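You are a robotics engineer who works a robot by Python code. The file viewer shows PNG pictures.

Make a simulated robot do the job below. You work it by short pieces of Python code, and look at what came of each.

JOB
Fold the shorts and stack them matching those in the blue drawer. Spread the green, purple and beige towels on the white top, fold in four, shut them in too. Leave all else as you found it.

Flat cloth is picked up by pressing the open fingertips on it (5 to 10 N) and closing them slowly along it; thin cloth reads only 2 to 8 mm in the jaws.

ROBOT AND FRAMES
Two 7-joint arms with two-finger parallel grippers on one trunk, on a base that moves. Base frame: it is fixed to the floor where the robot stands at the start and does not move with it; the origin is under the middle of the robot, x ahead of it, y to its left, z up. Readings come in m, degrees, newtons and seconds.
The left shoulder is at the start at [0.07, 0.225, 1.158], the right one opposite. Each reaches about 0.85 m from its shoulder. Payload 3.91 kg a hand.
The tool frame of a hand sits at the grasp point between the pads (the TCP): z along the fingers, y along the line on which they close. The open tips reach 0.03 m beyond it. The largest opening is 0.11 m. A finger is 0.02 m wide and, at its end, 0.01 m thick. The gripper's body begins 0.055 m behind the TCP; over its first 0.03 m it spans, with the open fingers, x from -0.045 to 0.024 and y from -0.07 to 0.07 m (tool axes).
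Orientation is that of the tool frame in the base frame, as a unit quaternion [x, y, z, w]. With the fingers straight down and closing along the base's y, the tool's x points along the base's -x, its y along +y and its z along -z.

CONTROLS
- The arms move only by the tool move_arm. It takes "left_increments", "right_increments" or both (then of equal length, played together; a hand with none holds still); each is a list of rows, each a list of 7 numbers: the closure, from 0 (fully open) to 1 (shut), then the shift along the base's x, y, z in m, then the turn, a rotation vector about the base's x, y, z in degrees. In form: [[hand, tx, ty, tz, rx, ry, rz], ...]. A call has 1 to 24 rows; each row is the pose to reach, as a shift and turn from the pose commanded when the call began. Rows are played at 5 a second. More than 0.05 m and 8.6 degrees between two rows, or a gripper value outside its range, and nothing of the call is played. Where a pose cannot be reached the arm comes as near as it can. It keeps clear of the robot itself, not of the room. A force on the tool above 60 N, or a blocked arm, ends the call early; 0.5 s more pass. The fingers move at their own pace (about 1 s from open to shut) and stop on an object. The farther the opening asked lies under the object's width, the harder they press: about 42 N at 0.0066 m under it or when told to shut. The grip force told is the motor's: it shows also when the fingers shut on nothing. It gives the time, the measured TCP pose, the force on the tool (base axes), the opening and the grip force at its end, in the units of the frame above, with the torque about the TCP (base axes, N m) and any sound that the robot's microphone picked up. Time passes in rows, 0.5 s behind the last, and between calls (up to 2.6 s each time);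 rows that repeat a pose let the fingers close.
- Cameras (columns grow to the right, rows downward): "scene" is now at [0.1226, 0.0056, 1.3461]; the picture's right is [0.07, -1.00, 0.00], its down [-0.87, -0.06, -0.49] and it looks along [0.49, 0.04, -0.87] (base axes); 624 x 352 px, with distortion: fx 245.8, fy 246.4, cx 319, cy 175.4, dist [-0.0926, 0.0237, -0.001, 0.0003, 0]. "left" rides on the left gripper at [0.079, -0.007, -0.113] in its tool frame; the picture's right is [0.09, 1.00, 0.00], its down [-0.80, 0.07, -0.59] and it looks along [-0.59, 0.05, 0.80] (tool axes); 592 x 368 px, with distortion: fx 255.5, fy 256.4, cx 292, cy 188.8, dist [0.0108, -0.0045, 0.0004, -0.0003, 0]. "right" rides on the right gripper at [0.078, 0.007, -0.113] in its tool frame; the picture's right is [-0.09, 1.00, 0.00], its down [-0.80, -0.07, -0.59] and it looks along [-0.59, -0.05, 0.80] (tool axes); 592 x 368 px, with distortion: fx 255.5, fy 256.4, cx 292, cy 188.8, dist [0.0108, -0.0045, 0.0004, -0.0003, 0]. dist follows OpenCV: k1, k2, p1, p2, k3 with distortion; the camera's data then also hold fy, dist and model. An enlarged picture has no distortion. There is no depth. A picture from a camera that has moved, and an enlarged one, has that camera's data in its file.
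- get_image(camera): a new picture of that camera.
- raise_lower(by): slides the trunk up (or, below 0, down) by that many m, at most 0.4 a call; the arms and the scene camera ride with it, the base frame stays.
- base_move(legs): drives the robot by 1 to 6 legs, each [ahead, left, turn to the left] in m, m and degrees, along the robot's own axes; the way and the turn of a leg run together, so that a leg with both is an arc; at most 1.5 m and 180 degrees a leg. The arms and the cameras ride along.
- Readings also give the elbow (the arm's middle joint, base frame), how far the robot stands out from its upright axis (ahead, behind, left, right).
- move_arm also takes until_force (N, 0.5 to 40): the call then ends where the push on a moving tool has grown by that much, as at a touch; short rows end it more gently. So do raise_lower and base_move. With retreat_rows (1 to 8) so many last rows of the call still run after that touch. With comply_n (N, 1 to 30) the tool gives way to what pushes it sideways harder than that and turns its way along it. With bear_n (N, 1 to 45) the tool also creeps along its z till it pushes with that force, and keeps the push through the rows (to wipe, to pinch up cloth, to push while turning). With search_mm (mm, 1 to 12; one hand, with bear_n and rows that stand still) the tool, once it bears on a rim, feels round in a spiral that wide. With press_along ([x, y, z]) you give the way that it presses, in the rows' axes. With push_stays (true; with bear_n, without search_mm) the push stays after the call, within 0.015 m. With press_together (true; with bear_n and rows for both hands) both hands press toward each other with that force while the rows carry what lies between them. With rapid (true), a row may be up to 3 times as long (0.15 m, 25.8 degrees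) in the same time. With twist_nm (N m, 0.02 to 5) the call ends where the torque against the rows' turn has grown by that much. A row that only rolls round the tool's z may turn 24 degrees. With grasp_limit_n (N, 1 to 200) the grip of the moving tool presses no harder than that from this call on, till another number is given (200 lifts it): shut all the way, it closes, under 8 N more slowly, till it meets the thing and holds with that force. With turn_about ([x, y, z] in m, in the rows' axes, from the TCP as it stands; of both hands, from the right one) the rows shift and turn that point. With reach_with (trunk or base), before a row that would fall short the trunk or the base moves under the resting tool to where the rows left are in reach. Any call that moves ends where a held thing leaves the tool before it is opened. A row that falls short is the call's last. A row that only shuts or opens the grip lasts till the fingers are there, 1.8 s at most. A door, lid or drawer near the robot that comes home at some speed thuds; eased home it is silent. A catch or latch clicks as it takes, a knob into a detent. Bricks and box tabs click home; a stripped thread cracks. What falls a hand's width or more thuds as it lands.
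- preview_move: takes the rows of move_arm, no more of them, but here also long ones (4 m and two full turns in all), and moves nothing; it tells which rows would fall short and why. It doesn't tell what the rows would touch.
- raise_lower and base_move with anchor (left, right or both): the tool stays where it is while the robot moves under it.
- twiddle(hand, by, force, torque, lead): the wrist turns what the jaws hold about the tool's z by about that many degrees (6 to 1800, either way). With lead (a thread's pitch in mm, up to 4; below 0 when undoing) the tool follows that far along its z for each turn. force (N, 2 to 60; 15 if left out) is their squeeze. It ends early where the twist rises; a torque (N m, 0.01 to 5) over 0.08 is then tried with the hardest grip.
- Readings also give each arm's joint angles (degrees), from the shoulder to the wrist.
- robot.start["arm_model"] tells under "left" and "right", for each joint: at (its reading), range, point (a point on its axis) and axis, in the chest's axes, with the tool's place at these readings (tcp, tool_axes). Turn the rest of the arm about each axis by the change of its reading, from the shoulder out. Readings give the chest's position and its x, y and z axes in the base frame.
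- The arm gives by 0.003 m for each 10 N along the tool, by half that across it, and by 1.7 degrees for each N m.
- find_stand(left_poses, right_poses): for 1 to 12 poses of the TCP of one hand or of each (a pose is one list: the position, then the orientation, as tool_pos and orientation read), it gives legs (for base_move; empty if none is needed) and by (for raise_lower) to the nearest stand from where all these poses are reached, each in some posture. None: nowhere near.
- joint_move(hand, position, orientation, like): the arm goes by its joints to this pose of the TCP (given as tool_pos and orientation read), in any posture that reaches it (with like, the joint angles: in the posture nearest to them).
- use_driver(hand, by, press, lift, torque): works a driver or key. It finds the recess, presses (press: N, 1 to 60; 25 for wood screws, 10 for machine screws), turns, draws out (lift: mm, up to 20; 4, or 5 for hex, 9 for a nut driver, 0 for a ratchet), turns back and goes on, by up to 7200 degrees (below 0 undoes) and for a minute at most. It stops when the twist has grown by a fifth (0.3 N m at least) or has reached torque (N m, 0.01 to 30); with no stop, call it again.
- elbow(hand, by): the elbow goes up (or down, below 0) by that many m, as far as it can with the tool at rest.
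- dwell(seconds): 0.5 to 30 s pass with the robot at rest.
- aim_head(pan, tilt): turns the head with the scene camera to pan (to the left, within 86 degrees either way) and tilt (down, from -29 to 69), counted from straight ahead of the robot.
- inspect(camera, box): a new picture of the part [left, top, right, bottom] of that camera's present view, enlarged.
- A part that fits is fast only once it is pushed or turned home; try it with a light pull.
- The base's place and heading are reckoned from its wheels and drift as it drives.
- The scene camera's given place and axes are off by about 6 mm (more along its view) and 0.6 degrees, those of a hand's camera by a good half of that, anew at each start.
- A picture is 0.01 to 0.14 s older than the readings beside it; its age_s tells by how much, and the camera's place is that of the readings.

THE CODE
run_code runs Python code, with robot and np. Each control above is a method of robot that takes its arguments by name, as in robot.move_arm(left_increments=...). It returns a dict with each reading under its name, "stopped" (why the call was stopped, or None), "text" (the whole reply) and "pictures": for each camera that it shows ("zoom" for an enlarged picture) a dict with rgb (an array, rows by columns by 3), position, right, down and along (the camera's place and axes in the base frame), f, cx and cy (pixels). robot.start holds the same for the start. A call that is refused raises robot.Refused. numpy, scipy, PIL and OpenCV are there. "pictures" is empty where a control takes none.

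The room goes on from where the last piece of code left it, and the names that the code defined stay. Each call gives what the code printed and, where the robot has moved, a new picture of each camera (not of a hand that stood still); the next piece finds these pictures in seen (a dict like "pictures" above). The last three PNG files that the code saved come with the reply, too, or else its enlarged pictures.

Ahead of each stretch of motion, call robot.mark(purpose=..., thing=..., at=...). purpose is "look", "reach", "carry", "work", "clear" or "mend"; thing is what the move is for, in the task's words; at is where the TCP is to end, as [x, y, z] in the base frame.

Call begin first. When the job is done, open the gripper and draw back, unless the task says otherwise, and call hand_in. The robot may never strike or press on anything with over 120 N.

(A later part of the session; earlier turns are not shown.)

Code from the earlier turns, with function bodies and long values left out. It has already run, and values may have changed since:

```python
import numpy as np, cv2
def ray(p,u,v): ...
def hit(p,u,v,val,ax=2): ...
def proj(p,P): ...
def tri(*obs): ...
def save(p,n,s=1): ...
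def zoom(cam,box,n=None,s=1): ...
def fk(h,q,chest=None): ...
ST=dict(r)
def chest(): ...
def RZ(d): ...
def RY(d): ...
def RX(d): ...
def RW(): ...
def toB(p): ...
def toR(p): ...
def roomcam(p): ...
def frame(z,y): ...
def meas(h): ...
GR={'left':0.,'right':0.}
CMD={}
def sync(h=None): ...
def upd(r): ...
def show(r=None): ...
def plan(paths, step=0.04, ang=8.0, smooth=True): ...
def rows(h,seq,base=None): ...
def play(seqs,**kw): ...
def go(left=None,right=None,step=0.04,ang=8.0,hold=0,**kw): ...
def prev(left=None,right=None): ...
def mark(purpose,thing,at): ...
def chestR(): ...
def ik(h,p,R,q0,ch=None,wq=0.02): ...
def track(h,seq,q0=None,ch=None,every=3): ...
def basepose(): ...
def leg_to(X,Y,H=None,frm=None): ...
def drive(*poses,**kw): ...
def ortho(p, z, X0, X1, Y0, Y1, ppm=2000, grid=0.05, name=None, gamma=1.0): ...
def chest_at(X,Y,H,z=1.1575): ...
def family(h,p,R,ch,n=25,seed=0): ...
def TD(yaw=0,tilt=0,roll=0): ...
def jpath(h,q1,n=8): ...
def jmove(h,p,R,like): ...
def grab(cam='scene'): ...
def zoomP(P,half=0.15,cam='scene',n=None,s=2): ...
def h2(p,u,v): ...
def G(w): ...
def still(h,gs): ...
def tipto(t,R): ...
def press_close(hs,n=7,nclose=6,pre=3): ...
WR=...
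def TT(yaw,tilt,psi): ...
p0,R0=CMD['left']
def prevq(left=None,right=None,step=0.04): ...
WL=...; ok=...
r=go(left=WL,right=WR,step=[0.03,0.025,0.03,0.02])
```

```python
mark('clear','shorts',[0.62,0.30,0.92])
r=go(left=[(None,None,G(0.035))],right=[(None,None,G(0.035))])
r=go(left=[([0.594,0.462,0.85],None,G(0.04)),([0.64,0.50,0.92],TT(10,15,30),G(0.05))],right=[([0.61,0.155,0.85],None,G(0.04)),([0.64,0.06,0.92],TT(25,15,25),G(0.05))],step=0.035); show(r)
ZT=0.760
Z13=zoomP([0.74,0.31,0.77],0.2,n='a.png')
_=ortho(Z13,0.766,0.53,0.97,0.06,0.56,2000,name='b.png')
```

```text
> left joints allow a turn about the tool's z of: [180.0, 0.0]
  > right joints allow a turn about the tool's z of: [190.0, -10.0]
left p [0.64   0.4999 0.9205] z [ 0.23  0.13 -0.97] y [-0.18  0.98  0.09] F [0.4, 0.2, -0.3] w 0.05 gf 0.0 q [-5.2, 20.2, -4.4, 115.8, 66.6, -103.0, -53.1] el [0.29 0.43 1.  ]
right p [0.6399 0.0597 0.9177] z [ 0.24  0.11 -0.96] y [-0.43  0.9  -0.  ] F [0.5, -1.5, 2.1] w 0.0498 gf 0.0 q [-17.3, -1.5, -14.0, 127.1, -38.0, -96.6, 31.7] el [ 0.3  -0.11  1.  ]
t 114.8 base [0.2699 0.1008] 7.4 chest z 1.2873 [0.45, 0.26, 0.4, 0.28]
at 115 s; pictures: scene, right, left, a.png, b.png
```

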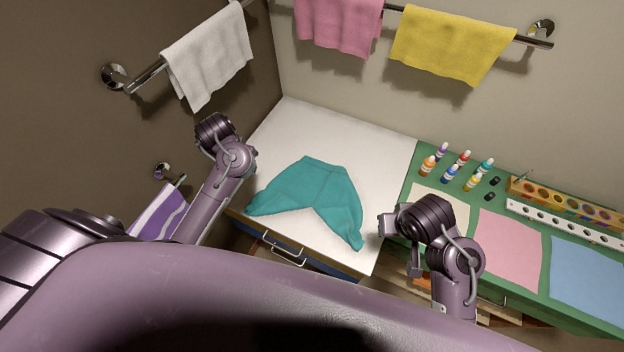

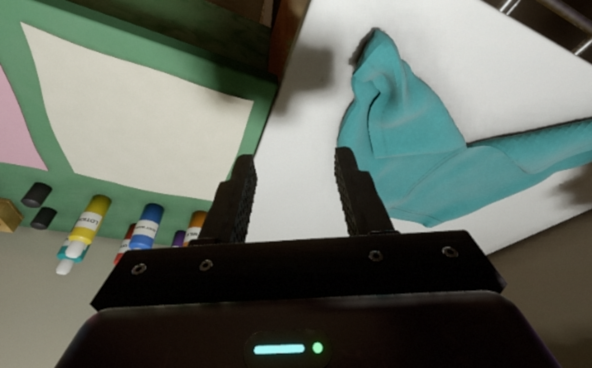

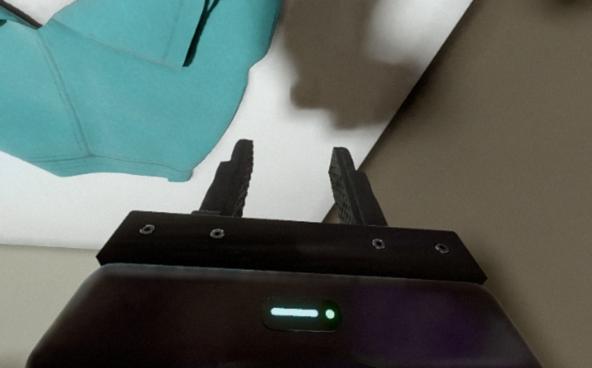

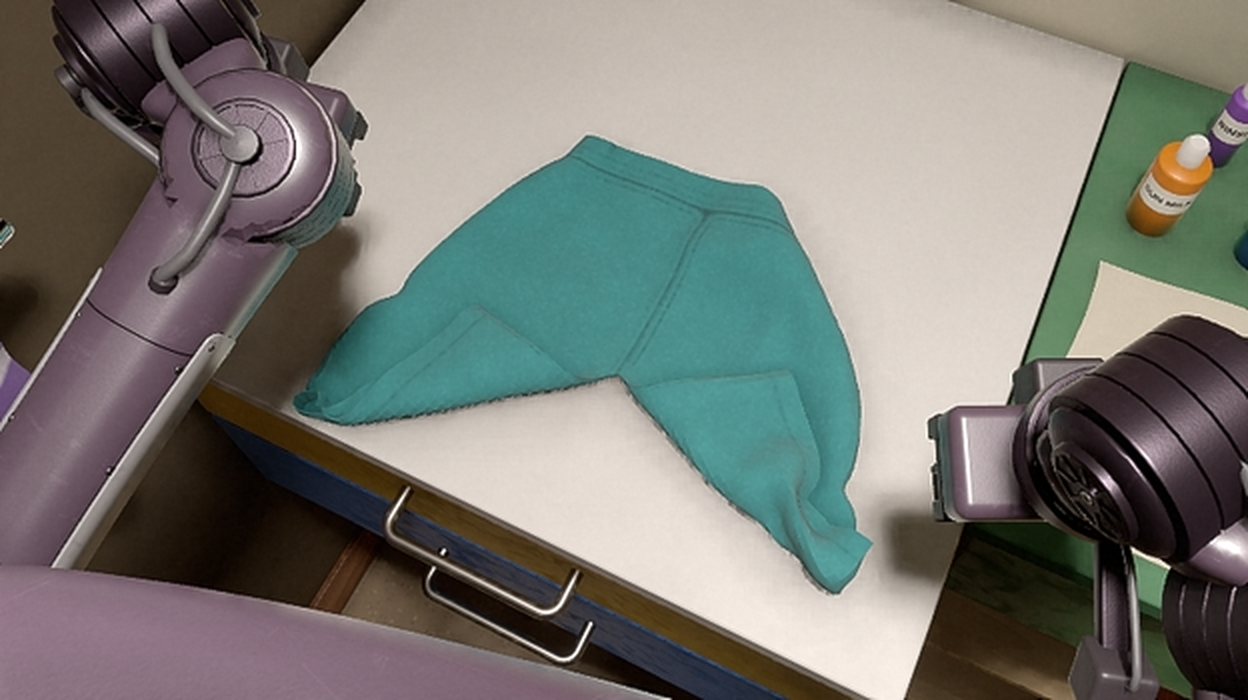

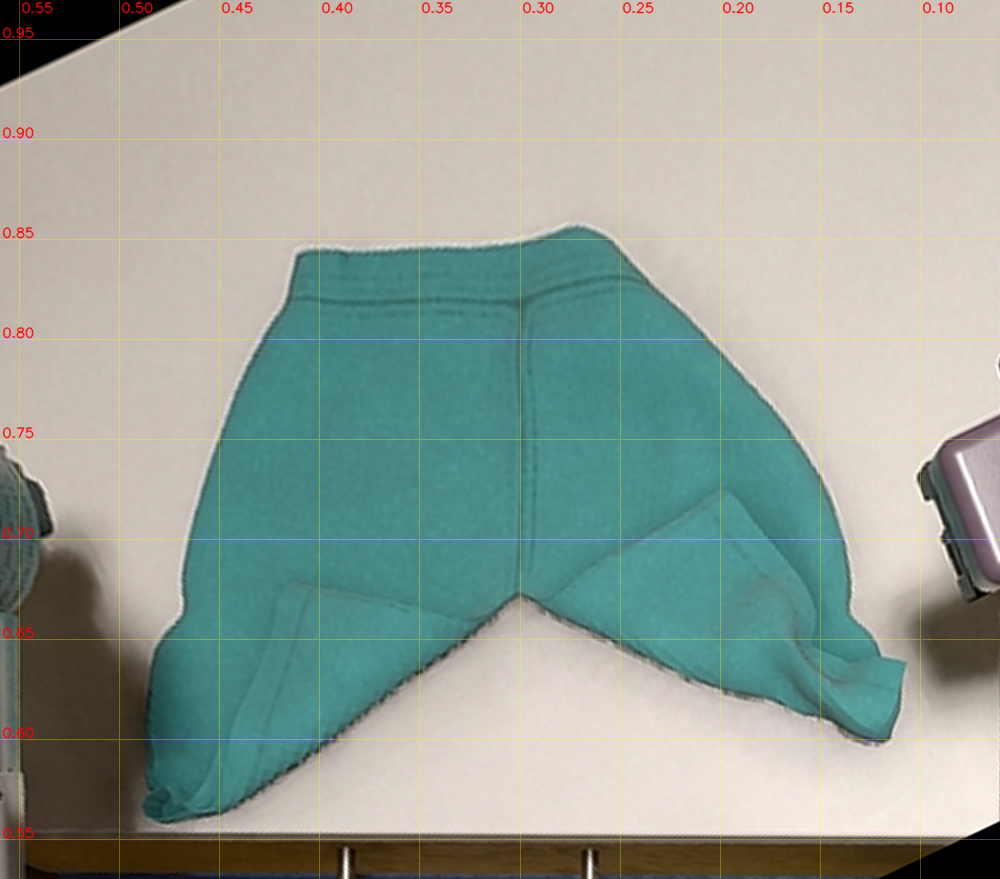

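```python
ZL13=roomcam(zoom('left',[30,90,250,200],'a.png',2))
R=TD(-90,0); t=np.array([0.828,0.396,0.772])
W=[(tipto(t,R)+[0,0,0.045],R,G(0.05)),(tipto(t,R),R,G(0.05))]
print(prevq(left=W)); track('left',plan({'left':W})['left'])
```

```text
every row is in reach
0 [0.65 0.49 0.91] [  -2.   17.   -4.  112.   63. -102.  -60.] err 0.1 0.1 el [0.31 0.42 1.  ]
3 [0.7  0.47 0.9 ] [   5.   10.   -4.  103.   53. -101.  -77.] err 0.1 0.1 el [0.35 0.39 0.99]
6 [0.74 0.44 0.88] [ 12.   5.  -3.  92.  42. -99. -91.] err 0.1 0.0 el [0.39 0.37 1.  ]
9 [0.79 0.42 0.86] [  20.    2.   -3.   79.   30.  -97. -103.] err 0.1 0.0 el [0.43 0.35 1.01]
12 [0.83 0.4  0.84] [  29.   -1.   -3.   63.   19.  -92. -113.] err 0.1 0.0 el [0.47 0.35 1.04]
13 [0.83 0.4  0.8 ] [  30.   -2.   -1.   56.   17.  -86. -113.] err 0.2 0.0 el [0.48 0.34 1.04]
at 115 s; pictures: scene, a.png
```

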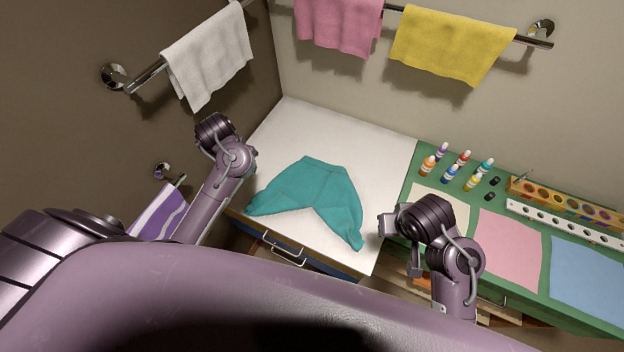

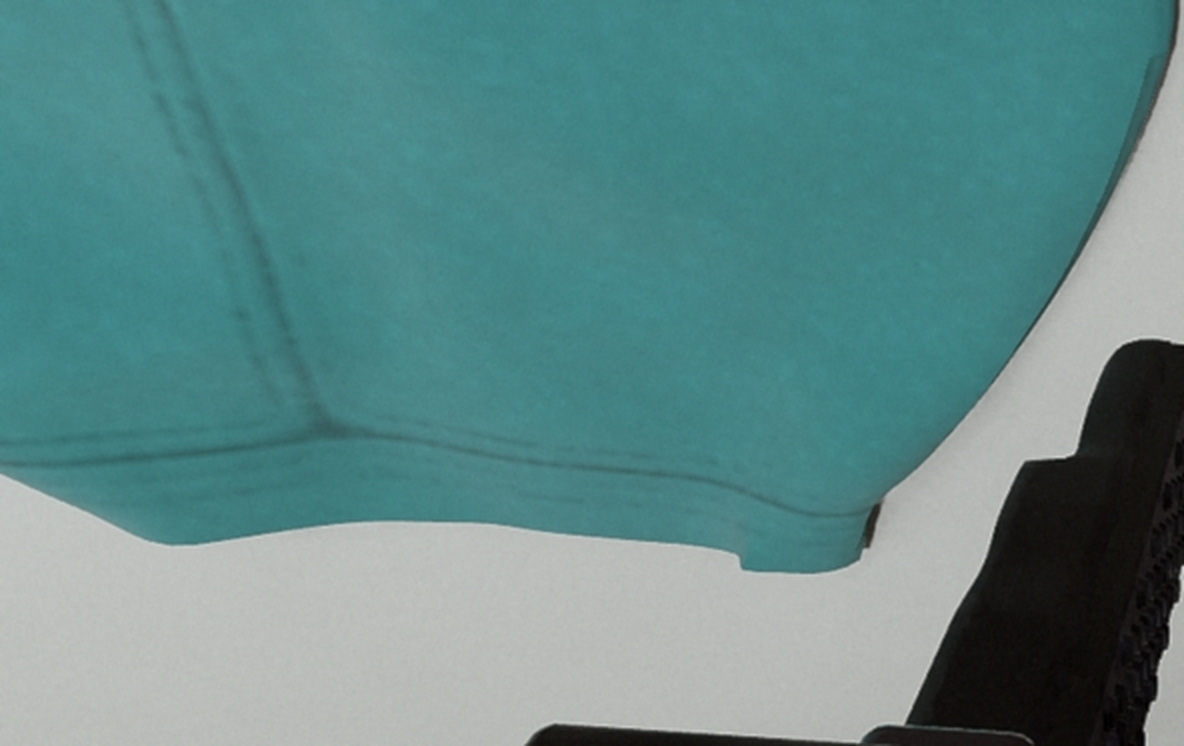

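```python
print(tri(h2(ZL13,858,563),h2(Z13,587,137)),tri(h2(ZL13,325,430),h2(Z13,706,212)))
mark('reach','shorts',tipto(t,R))
r=go(left=W,step=[0.04,0.02]); show(r)
save(grab('left'),'a.png',2)
```

```text
(array([0.8485, 0.4139, 0.7553]), [0.000701626467401057, 0.0007016264674010403]) (array([0.8197, 0.3   , 0.7608]), [0.0009974378980448161, 0.0009974378980446865])
  > left joints allow a turn about the tool's z of: [220.0, -360.0]
left p [0.8284 0.3947 0.8025] z [ 0. -0. -1.] y [1. 0. 0.] F [0.0, -0.7, 0.0] w 0.05 gf 0.1 q [29.4, -2.4, -1.5, 57.0, 19.8, -86.0, -114.6] el [0.47 0.34 1.04]
right p [0.6399 0.0592 0.9179] z [ 0.24  0.11 -0.97] y [-0.43  0.9  -0.  ] F [1.7, 1.4, 0.6] w 0.0498 gf 0.1 q [-17.3, -1.0, -14.3, 127.2, -38.1, -96.5, 32.2] el [ 0.3  -0.11  1.  ]
t 118.3 base [0.2699 0.1008] 7.4 chest z 1.2884 [0.65, 0.26, 0.32, 0.28]
at 118 s; pictures: scene, left, a.png
```

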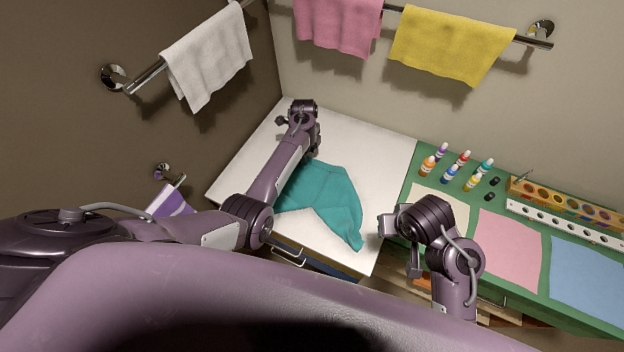

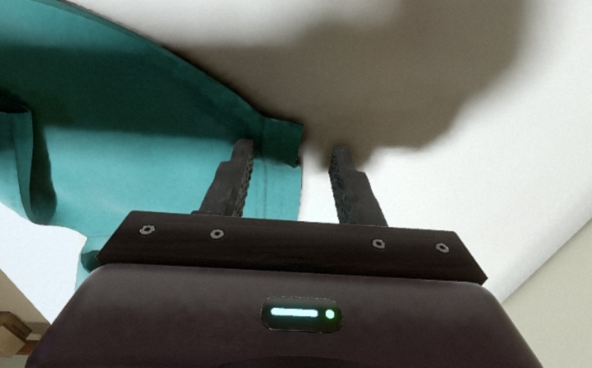

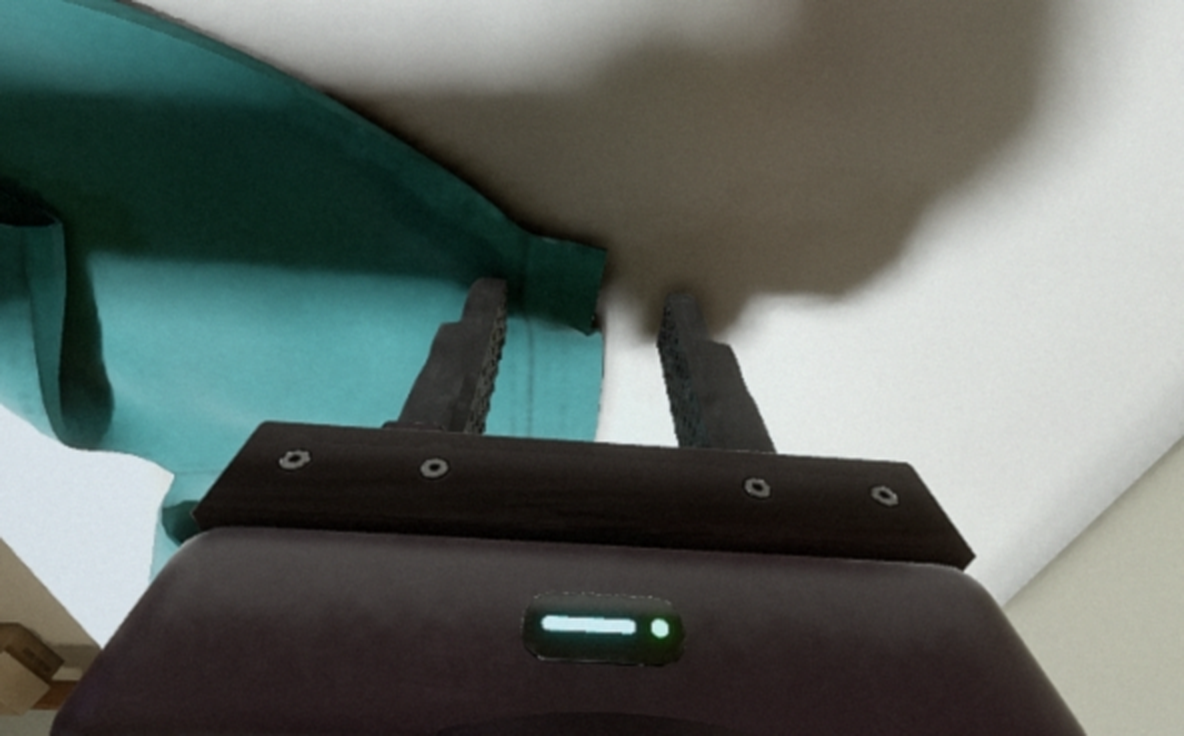

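```python
def press_close(hs,n=7,pre=3):
    seq={h:still(h,[GR[h]]*pre+[(GR[h]+1)/2,1,1,1]) for h in hs}
    return play(seq,bear_n=n,press_along=[0,0,-1])
r=press_close(['left']); show(r)
save(grab('left'),'a.png',2)
```

```text
> left joints allow a turn about the tool's z of: [220.0, -360.0]
left p [0.8281 0.3948 0.7928] z [ 0.  0. -1.] y [ 1. -0.  0.] F [-0.7, -0.4, 7.7] w 0.0098 gf 35.9 q [29.8, -2.6, -1.0, 54.8, 19.0, -84.0, -114.2] el [0.48 0.34 1.04]
right p [0.6394 0.059  0.9181] z [ 0.24  0.11 -0.96] y [-0.43  0.9  -0.  ] F [1.6, 1.3, 0.5] w 0.0498 gf 0.1 q [-17.2, -1.1, -14.3, 127.1, -38.0, -96.5, 32.1] el [ 0.3  -0.11  1.  ]
t 121.0 base [0.2699 0.1008] 7.4 chest z 1.2885 [0.65, 0.26, 0.32, 0.28]
at 121 s; pictures: scene, left, a.png
```

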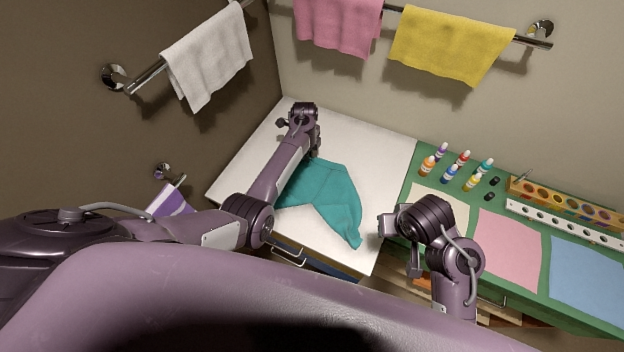

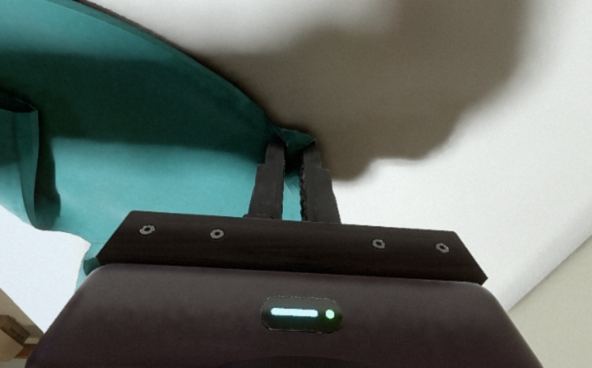

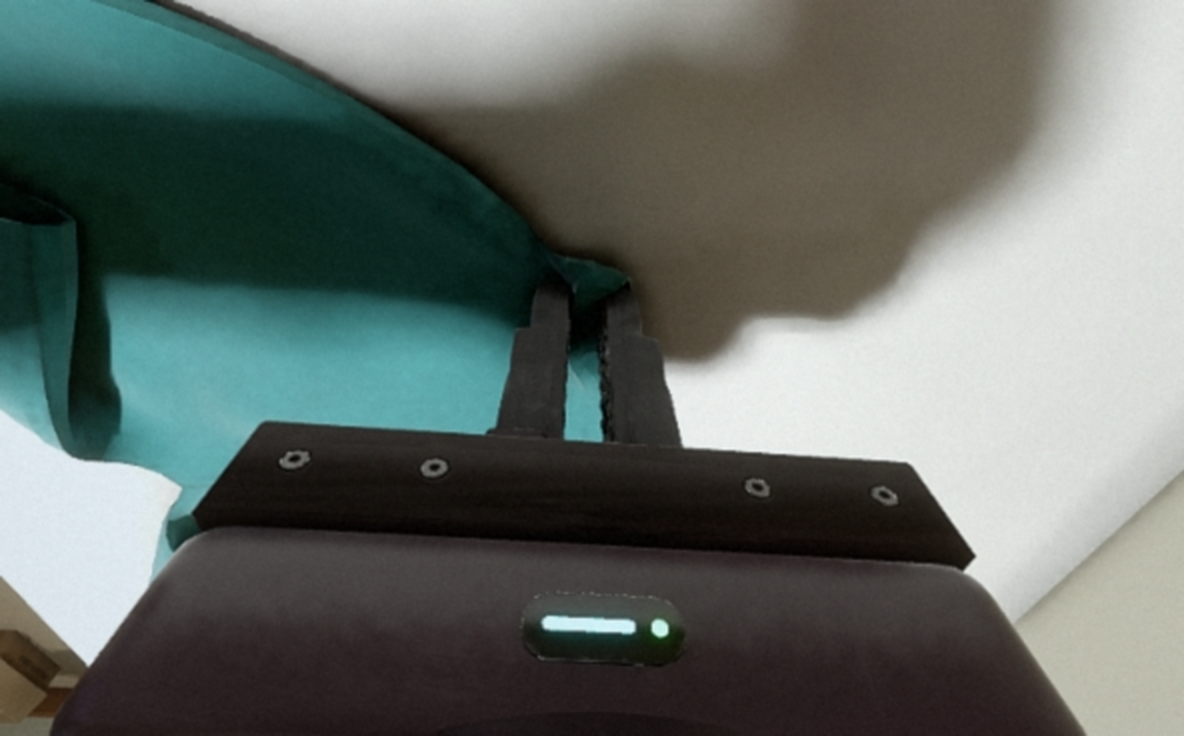

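```python
W=[([0.825,0.39,0.83],None,1),([0.80,0.385,0.985],TT(-90,18,8),1),([0.79,0.47,0.90],TT(-90,8,15),1)]
print(prevq(left=W))
mark('work','shorts',W[-1][0])
r=go(left=W,step=[0.015,0.03,0.025]); show(r)
Z14=zoomP([0.74,0.31,0.77],0.2,n='a.png')
```

```text
every row is in reach
  > left joints allow a turn about the tool's z of: [130.0, -110.0]
left p [0.7895 0.4704 0.8973] z [ 0.13  0.03 -0.99] y [ 0.99 -0.    0.13] F [-0.4, -0.7, -0.3] w 0.0097 gf 35.0 q [19.6, 4.1, 3.5, 85.3, 19.5, -97.5, -121.1] el [0.42 0.37 1.01]
right p [0.6395 0.0596 0.9183] z [ 0.24  0.11 -0.96] y [-0.43  0.9  -0.  ] F [2.1, 0.4, 2.0] w 0.0498 gf 0.2 q [-17.3, -1.1, -14.3, 127.2, -38.0, -96.6, 32.1] el [ 0.3  -0.11  1.  ]
t 124.3 base [0.2699 0.1008] 7.4 chest z 1.2881 [0.61, 0.26, 0.4, 0.28]
at 124 s; pictures: scene, left, a.png
```

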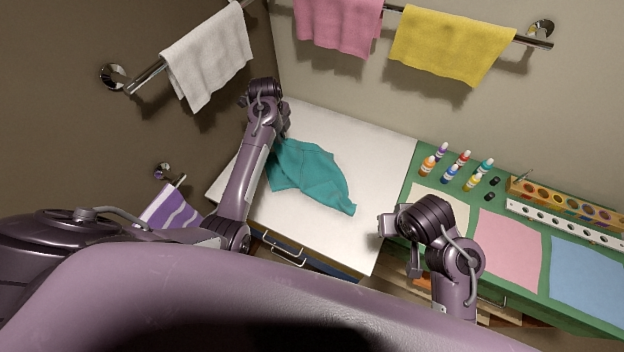

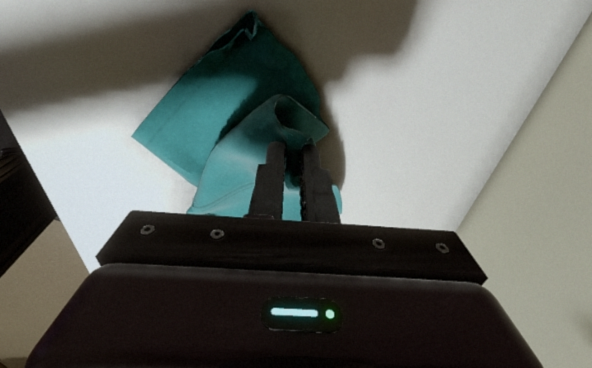

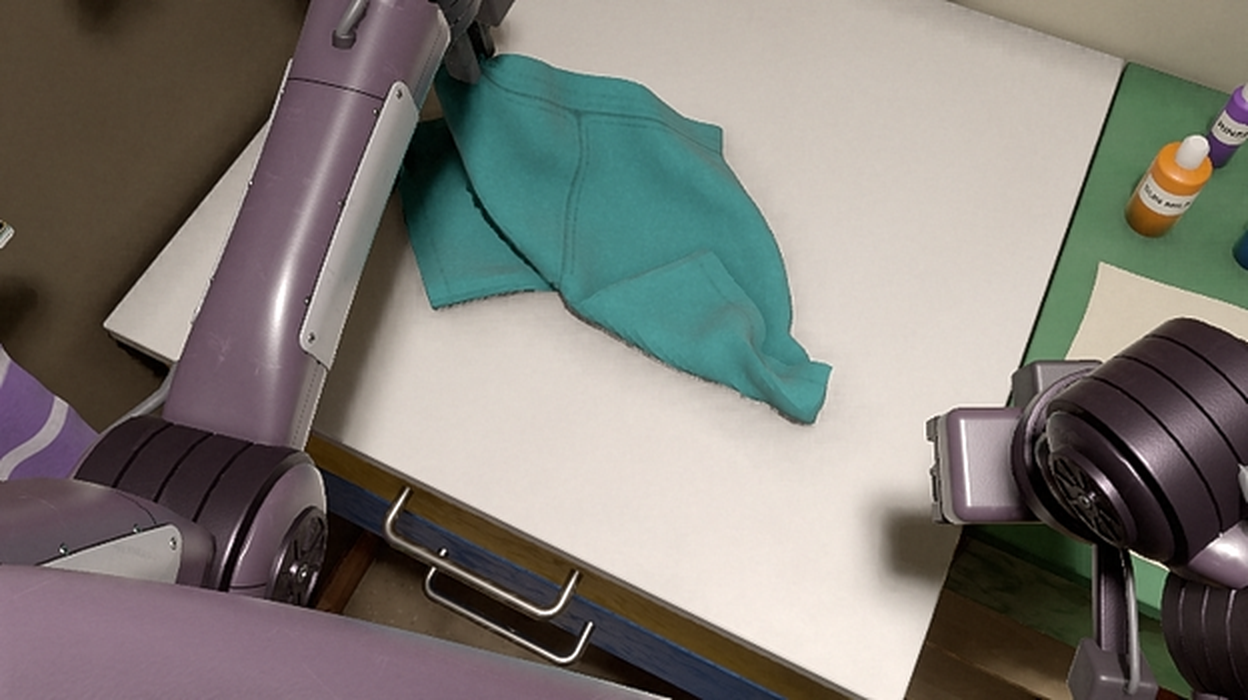

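```python
Z14b=zoomP([0.87,0.33,0.77],0.07,n='a.png')
_=ortho(Z14,0.766,0.70,0.98,0.15,0.50,2500,name='b.png')
c=hit(Z14,722/2,128/2,0.766); print(c)
for tilt in (30,40):
    R=TD(45,tilt); t=np.array([c[0]-0.012,c[1]+0.012,0.776])
    W=[(tipto(t,R)+[-0.02,-0.02,0.05],R,G(0.05)),(tipto(t,R),R,G(0.05))]
    print(prevq(right=W))
track('right',plan({'right':W})['right'])
```

```text
[0.8938 0.3193 0.766 ]
right hand would fall short: row 10 (row 10: the arm would meet the robot's body; short by 0.019 m and 0.0 degrees; the last pose is in reach with the trunk moved by -0.1 m; with reach_with the robot looks for a place from which the rows are in reach)
every row is in reach
0 [0.66 0.09 0.91] [-11.  -0. -17. 121. -38. -93.  34.] err 0.1 0.1 el [ 0.33 -0.11  0.99]
3 [0.74 0.17 0.89] [  7.   5. -30. 101. -31. -76.  37.] err 0.2 0.1 el [ 0.43 -0.13  0.99]
6 [0.81 0.26 0.86] [ 24.   2. -41.  77. -21. -56.  31.] err 0.2 0.0 el [ 0.5  -0.09  1.02]
9 [0.87 0.32 0.8 ] [ 39. -12. -45.  36. -13. -31.  23.] err 0.7 0.1 el [ 0.55 -0.01  1.07]
at 125 s; pictures: scene, a.png, b.png
```

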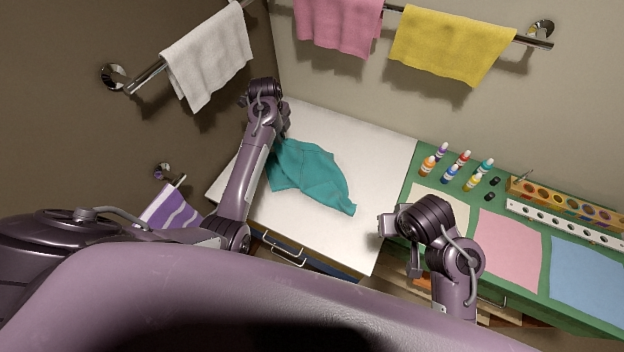

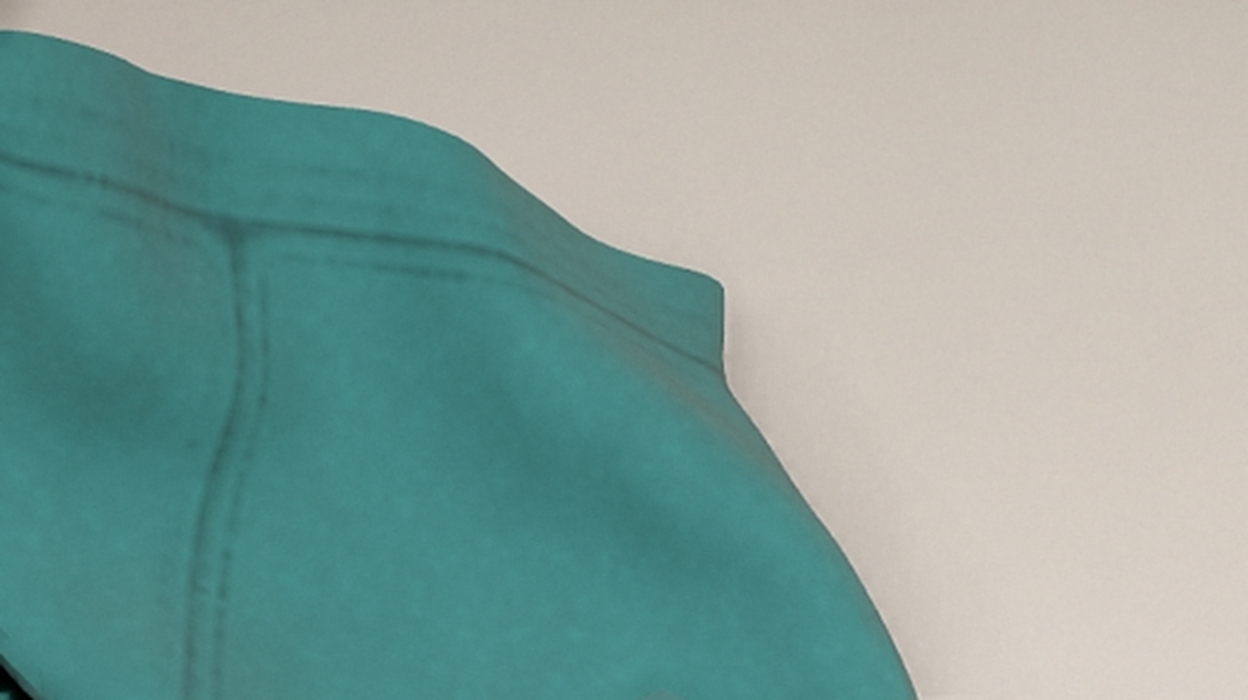

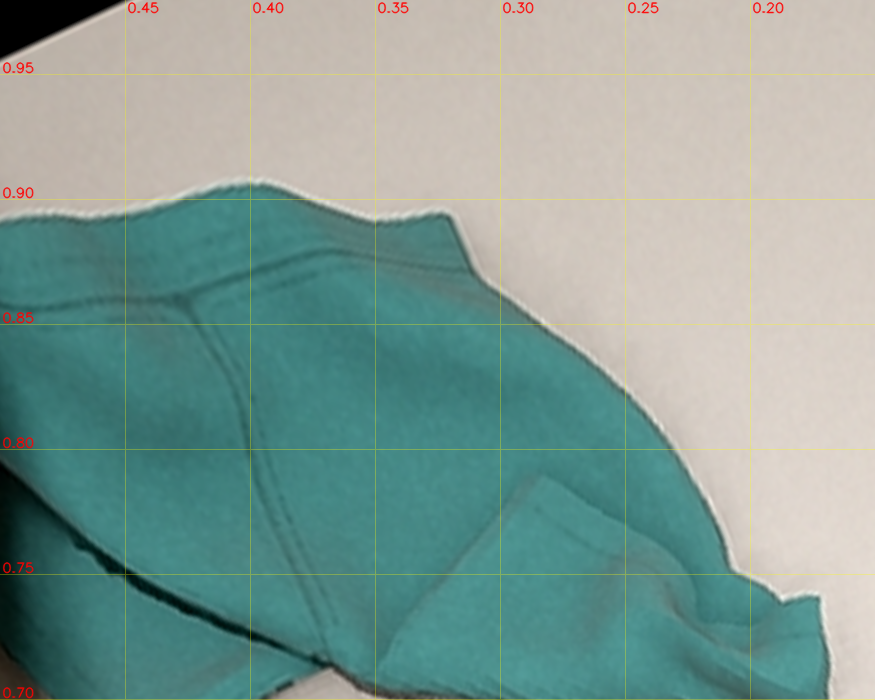

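```python
R=TD(45,40); t=np.array([0.880,0.333,0.779])
W=[(tipto(t,R)+[-0.015,-0.015,0.05],R,G(0.05)),(tipto(t,R),R,G(0.05))]
mark('reach','shorts',tipto(t,R))
r=go(right=W,step=[0.04,0.02]); show(r)
PRa=grab('right'); save(PRa,'a.png',2)
```

```text
> right joints allow a turn about the tool's z of: [10.0, -300.0]
left p [0.7895 0.4711 0.897 ] z [ 0.13  0.03 -0.99] y [ 0.99 -0.    0.13] F [1.3, -1.0, 0.4] w 0.0097 gf 35.5 q [19.3, 4.1, 3.5, 85.8, 19.6, -97.7, -121.1] el [0.42 0.37 1.01]
right p [0.8663 0.3197 0.7989] z [ 0.46  0.46 -0.76] y [-0.71  0.71 -0.  ] F [2.7, -0.7, 2.8] w 0.0498 gf 0.1 q [38.1, -11.1, -47.5, 38.9, -12.8, -31.6, 25.5] el [ 0.55 -0.02  1.07]
t 127.8 base [0.2699 0.1008] 7.4 chest z 1.2881 [0.66, 0.26, 0.4, 0.29]
at 128 s; pictures: scene, right, a.png
```

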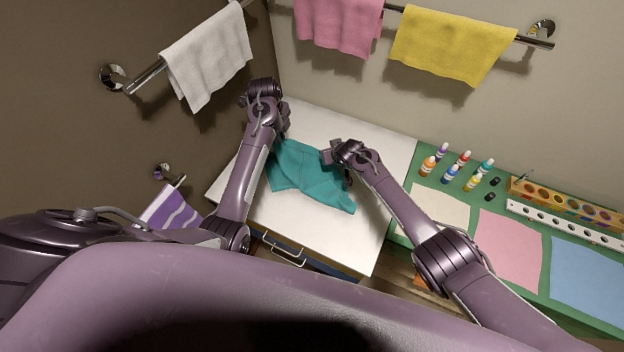

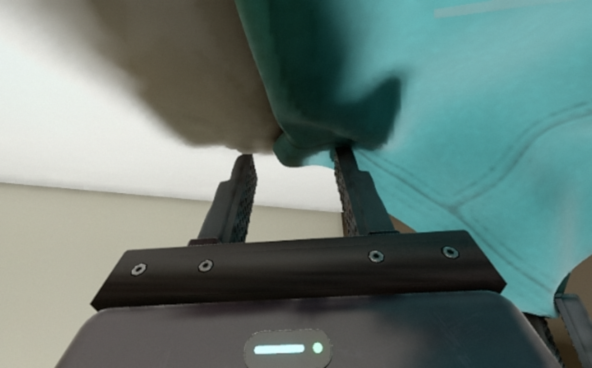

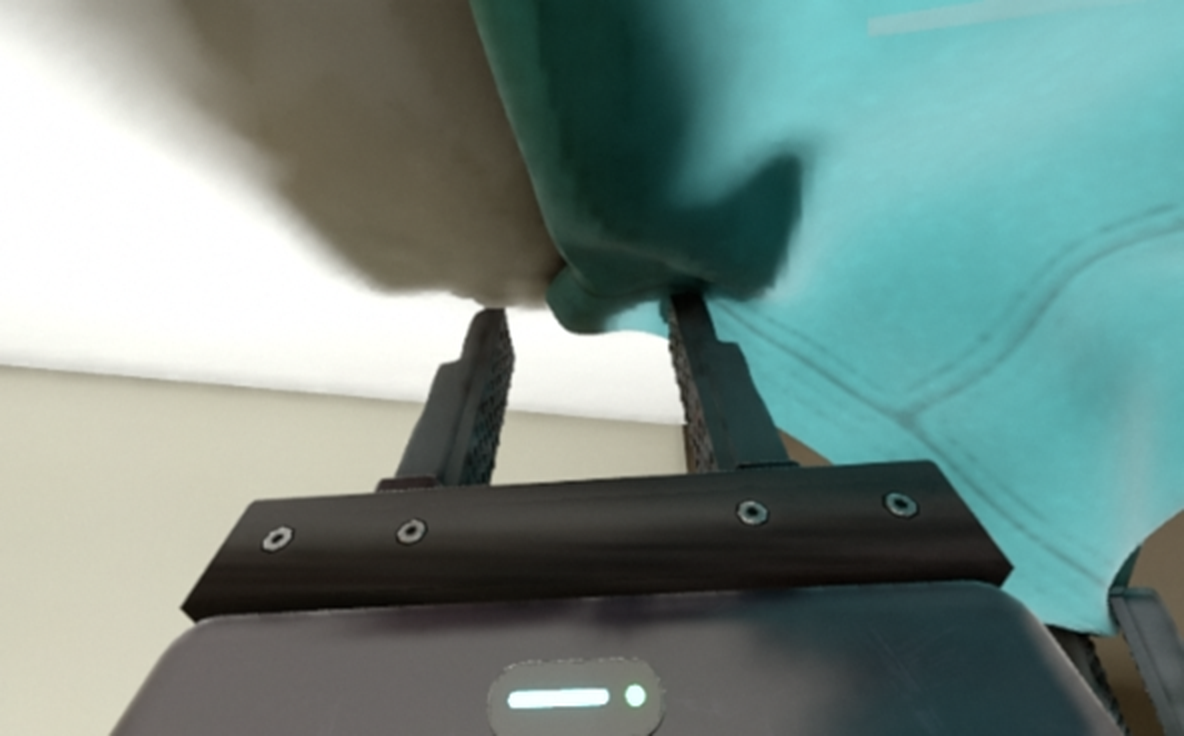

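```python
r=press_close(['right']); show(r)
save(grab('right'),'a.png',2)
WL=[([0.79,0.44,0.96],TT(-90,15,12),1),([0.81,0.41,1.12],TT(-90,40,12),1)]
WR=[([0.84,0.27,0.90],TD(55,40),1),([0.82,0.215,1.12],TT(80,45,35),1)]
print(prevq(left=WL,right=WR))
```

```text
> right joints allow a turn about the tool's z of: [0.0, -300.0]
left p [0.7897 0.4705 0.8966] z [ 0.13  0.03 -0.99] y [ 0.99 -0.    0.13] F [2.4, -3.2, -1.3] w 0.0097 gf 35.2 q [19.3, 4.1, 3.5, 85.6, 19.6, -97.5, -121.1] el [0.42 0.37 1.01]
right p [0.8663 0.3206 0.7934] z [ 0.46  0.46 -0.76] y [-0.71  0.71 -0.  ] F [0.4, 0.8, 6.8] w 0.0027 gf 40.6 q [38.5, -12.0, -47.4, 36.4, -12.2, -30.2, 25.1] el [ 0.55 -0.01  1.07]
t 131.2 base [0.2699 0.1008] 7.4 chest z 1.2881 [0.65, 0.26, 0.4, 0.29]
every row is in reach
at 131 s; pictures: scene, right, a.png
```

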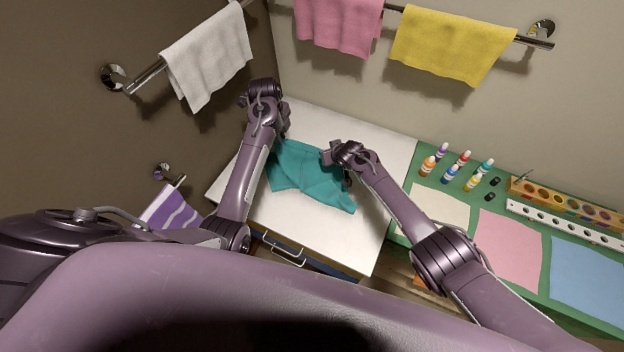

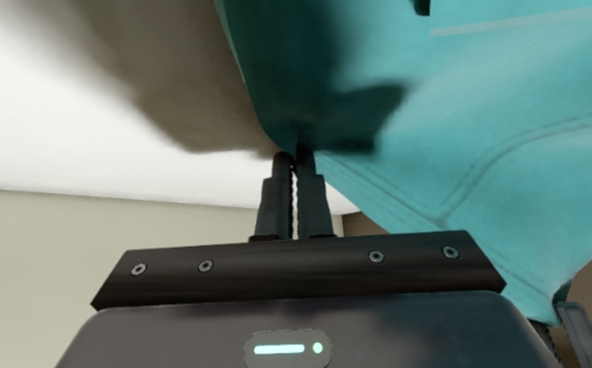

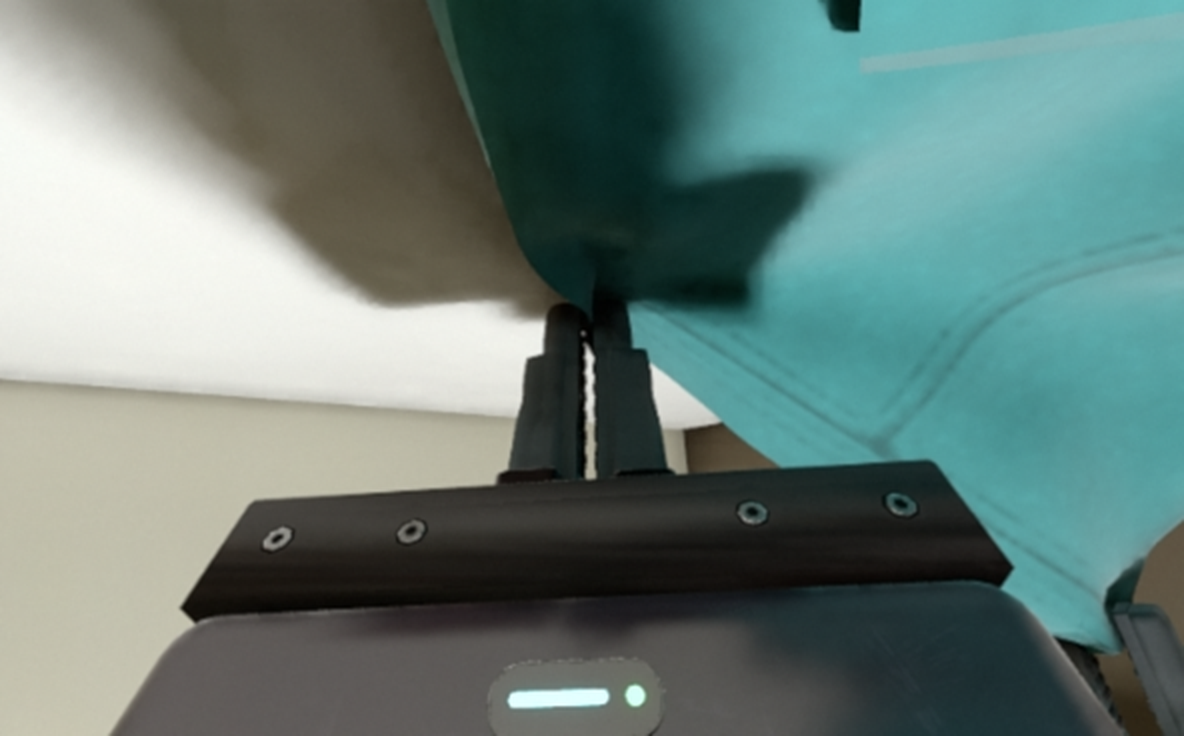

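```python
def tip(h): p,R=CMD[h]; return p+R[:,2]*0.03
def T(t,R,g=1): return (tipto(t,R),R,g)
print(tip('left'),tip('right'),np.linalg.norm(tip('left')-tip('right')))
WL=[T([0.80,0.46,0.89],TT(-90,10,12)),T([0.83,0.42,1.0],TT(-90,22,12)),T([0.85,0.40,1.10],TT(-90,40,12))]
WR=[T([0.87,0.32,0.82],TD(48,40)),T([0.85,0.245,0.99],TT(65,42,38)),T([0.85,0.218,1.10],TT(80,45,35))]
print(prevq(left=WL,right=WR))
mark('work','shorts',[0.83,0.31,1.12])
r=go(left=WL,right=WR,step=[0.015,0.03,0.03],hold=2); show(r)
Z15=roomcam(zoom('scene',[230,40,400,210],'a.png',2))
```

```text
[0.794  0.4711 0.8703] [0.8801 0.3343 0.7705] 0.18989820564262722
every row is in reach
  > left joints allow a turn about the tool's z of: [120.0, -80.0]
  > right joints allow a turn about the tool's z of: [110.0, -290.0]
left p [0.8307 0.3967 1.1204] z [ 0.63  0.13 -0.77] y [ 0.78 -0.05  0.63] F [2.3, -0.6, -1.4] w 0.0097 gf 35.1 q [25.1, 9.3, -11.8, 112.8, 24.7, -97.6, -109.2] el [0.45 0.39 1.03]
right p [0.8324 0.2032 1.1198] z [ 0.58  0.4  -0.71] y [-0.82  0.29 -0.5 ] F [2.6, 0.9, 4.4] w 0.0027 gf 41.3 q [81.5, 25.5, -73.8, 101.4, -68.0, -35.8, 79.4] el [ 0.66 -0.19  1.25]
t 135.8 base [0.2699 0.1008] 7.4 chest z 1.2872 [0.63, 0.26, 0.33, 0.4]
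at 136 s; pictures: scene, right, left, a.png
```

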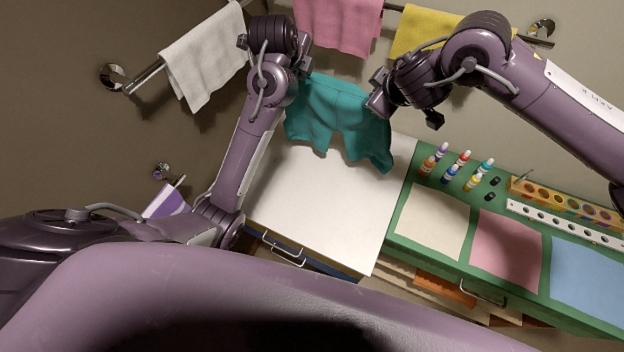

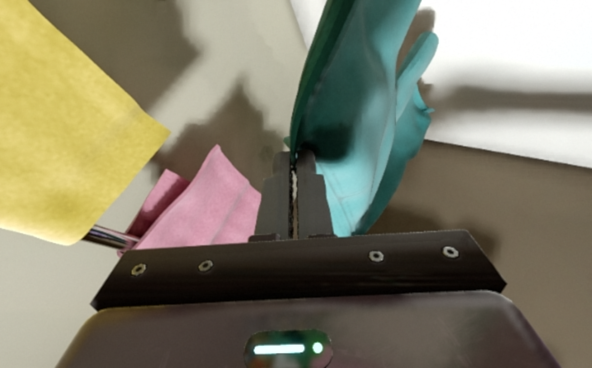

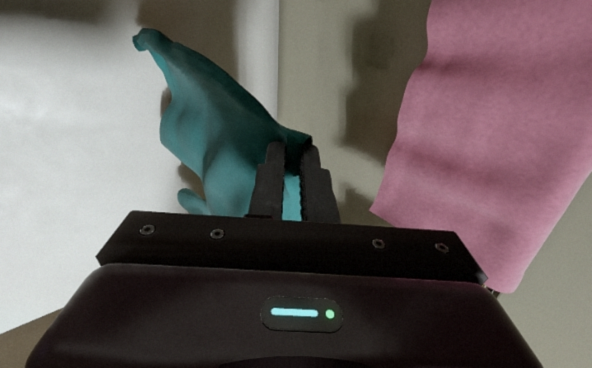

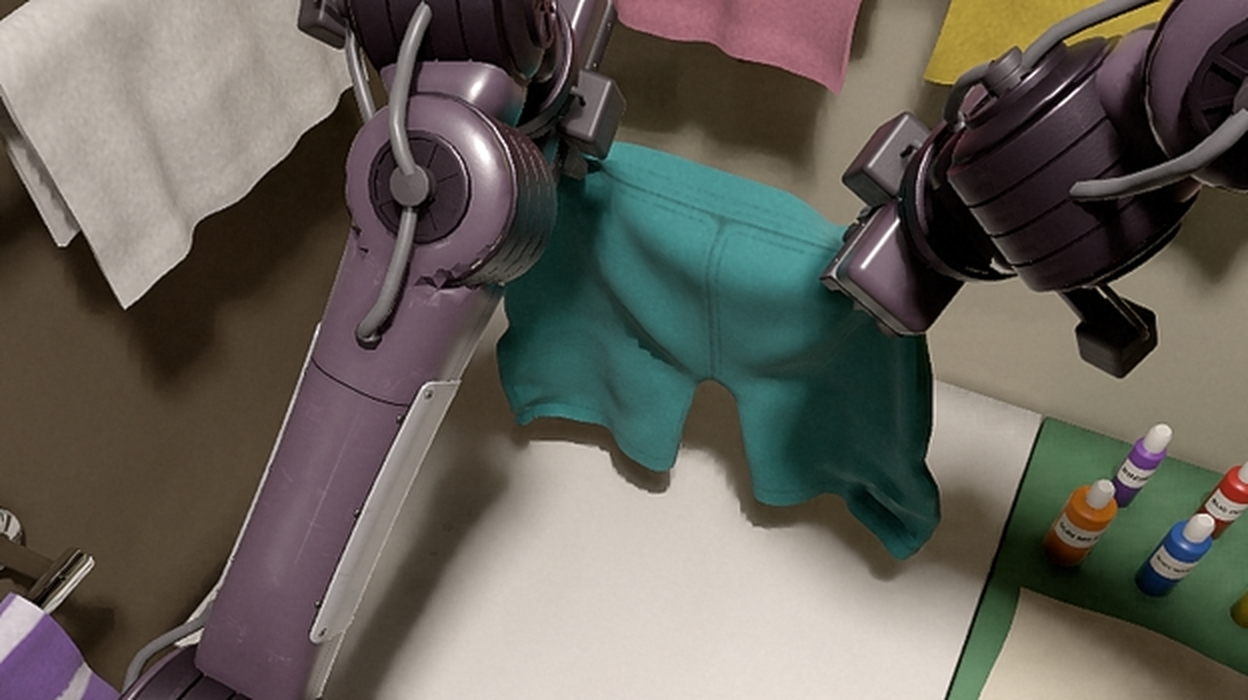

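```python
Z15b=roomcam(zoom('scene',[340,130,405,182],'a.png',2))
ZL15=roomcam(zoom('left',[120,15,260,120],'b.png',2))
ZR15=roomcam(zoom('right',[340,0,470,140],'c.png',2))
print(tri(h2(Z15,522,425),(grab('left'),134,46)))
```

```text
(array([0.8247, 0.453 , 0.8413]), [0.0012140852631961918, 0.0012140852631962959])
at 140 s; pictures: a.png, b.png, c.png
```

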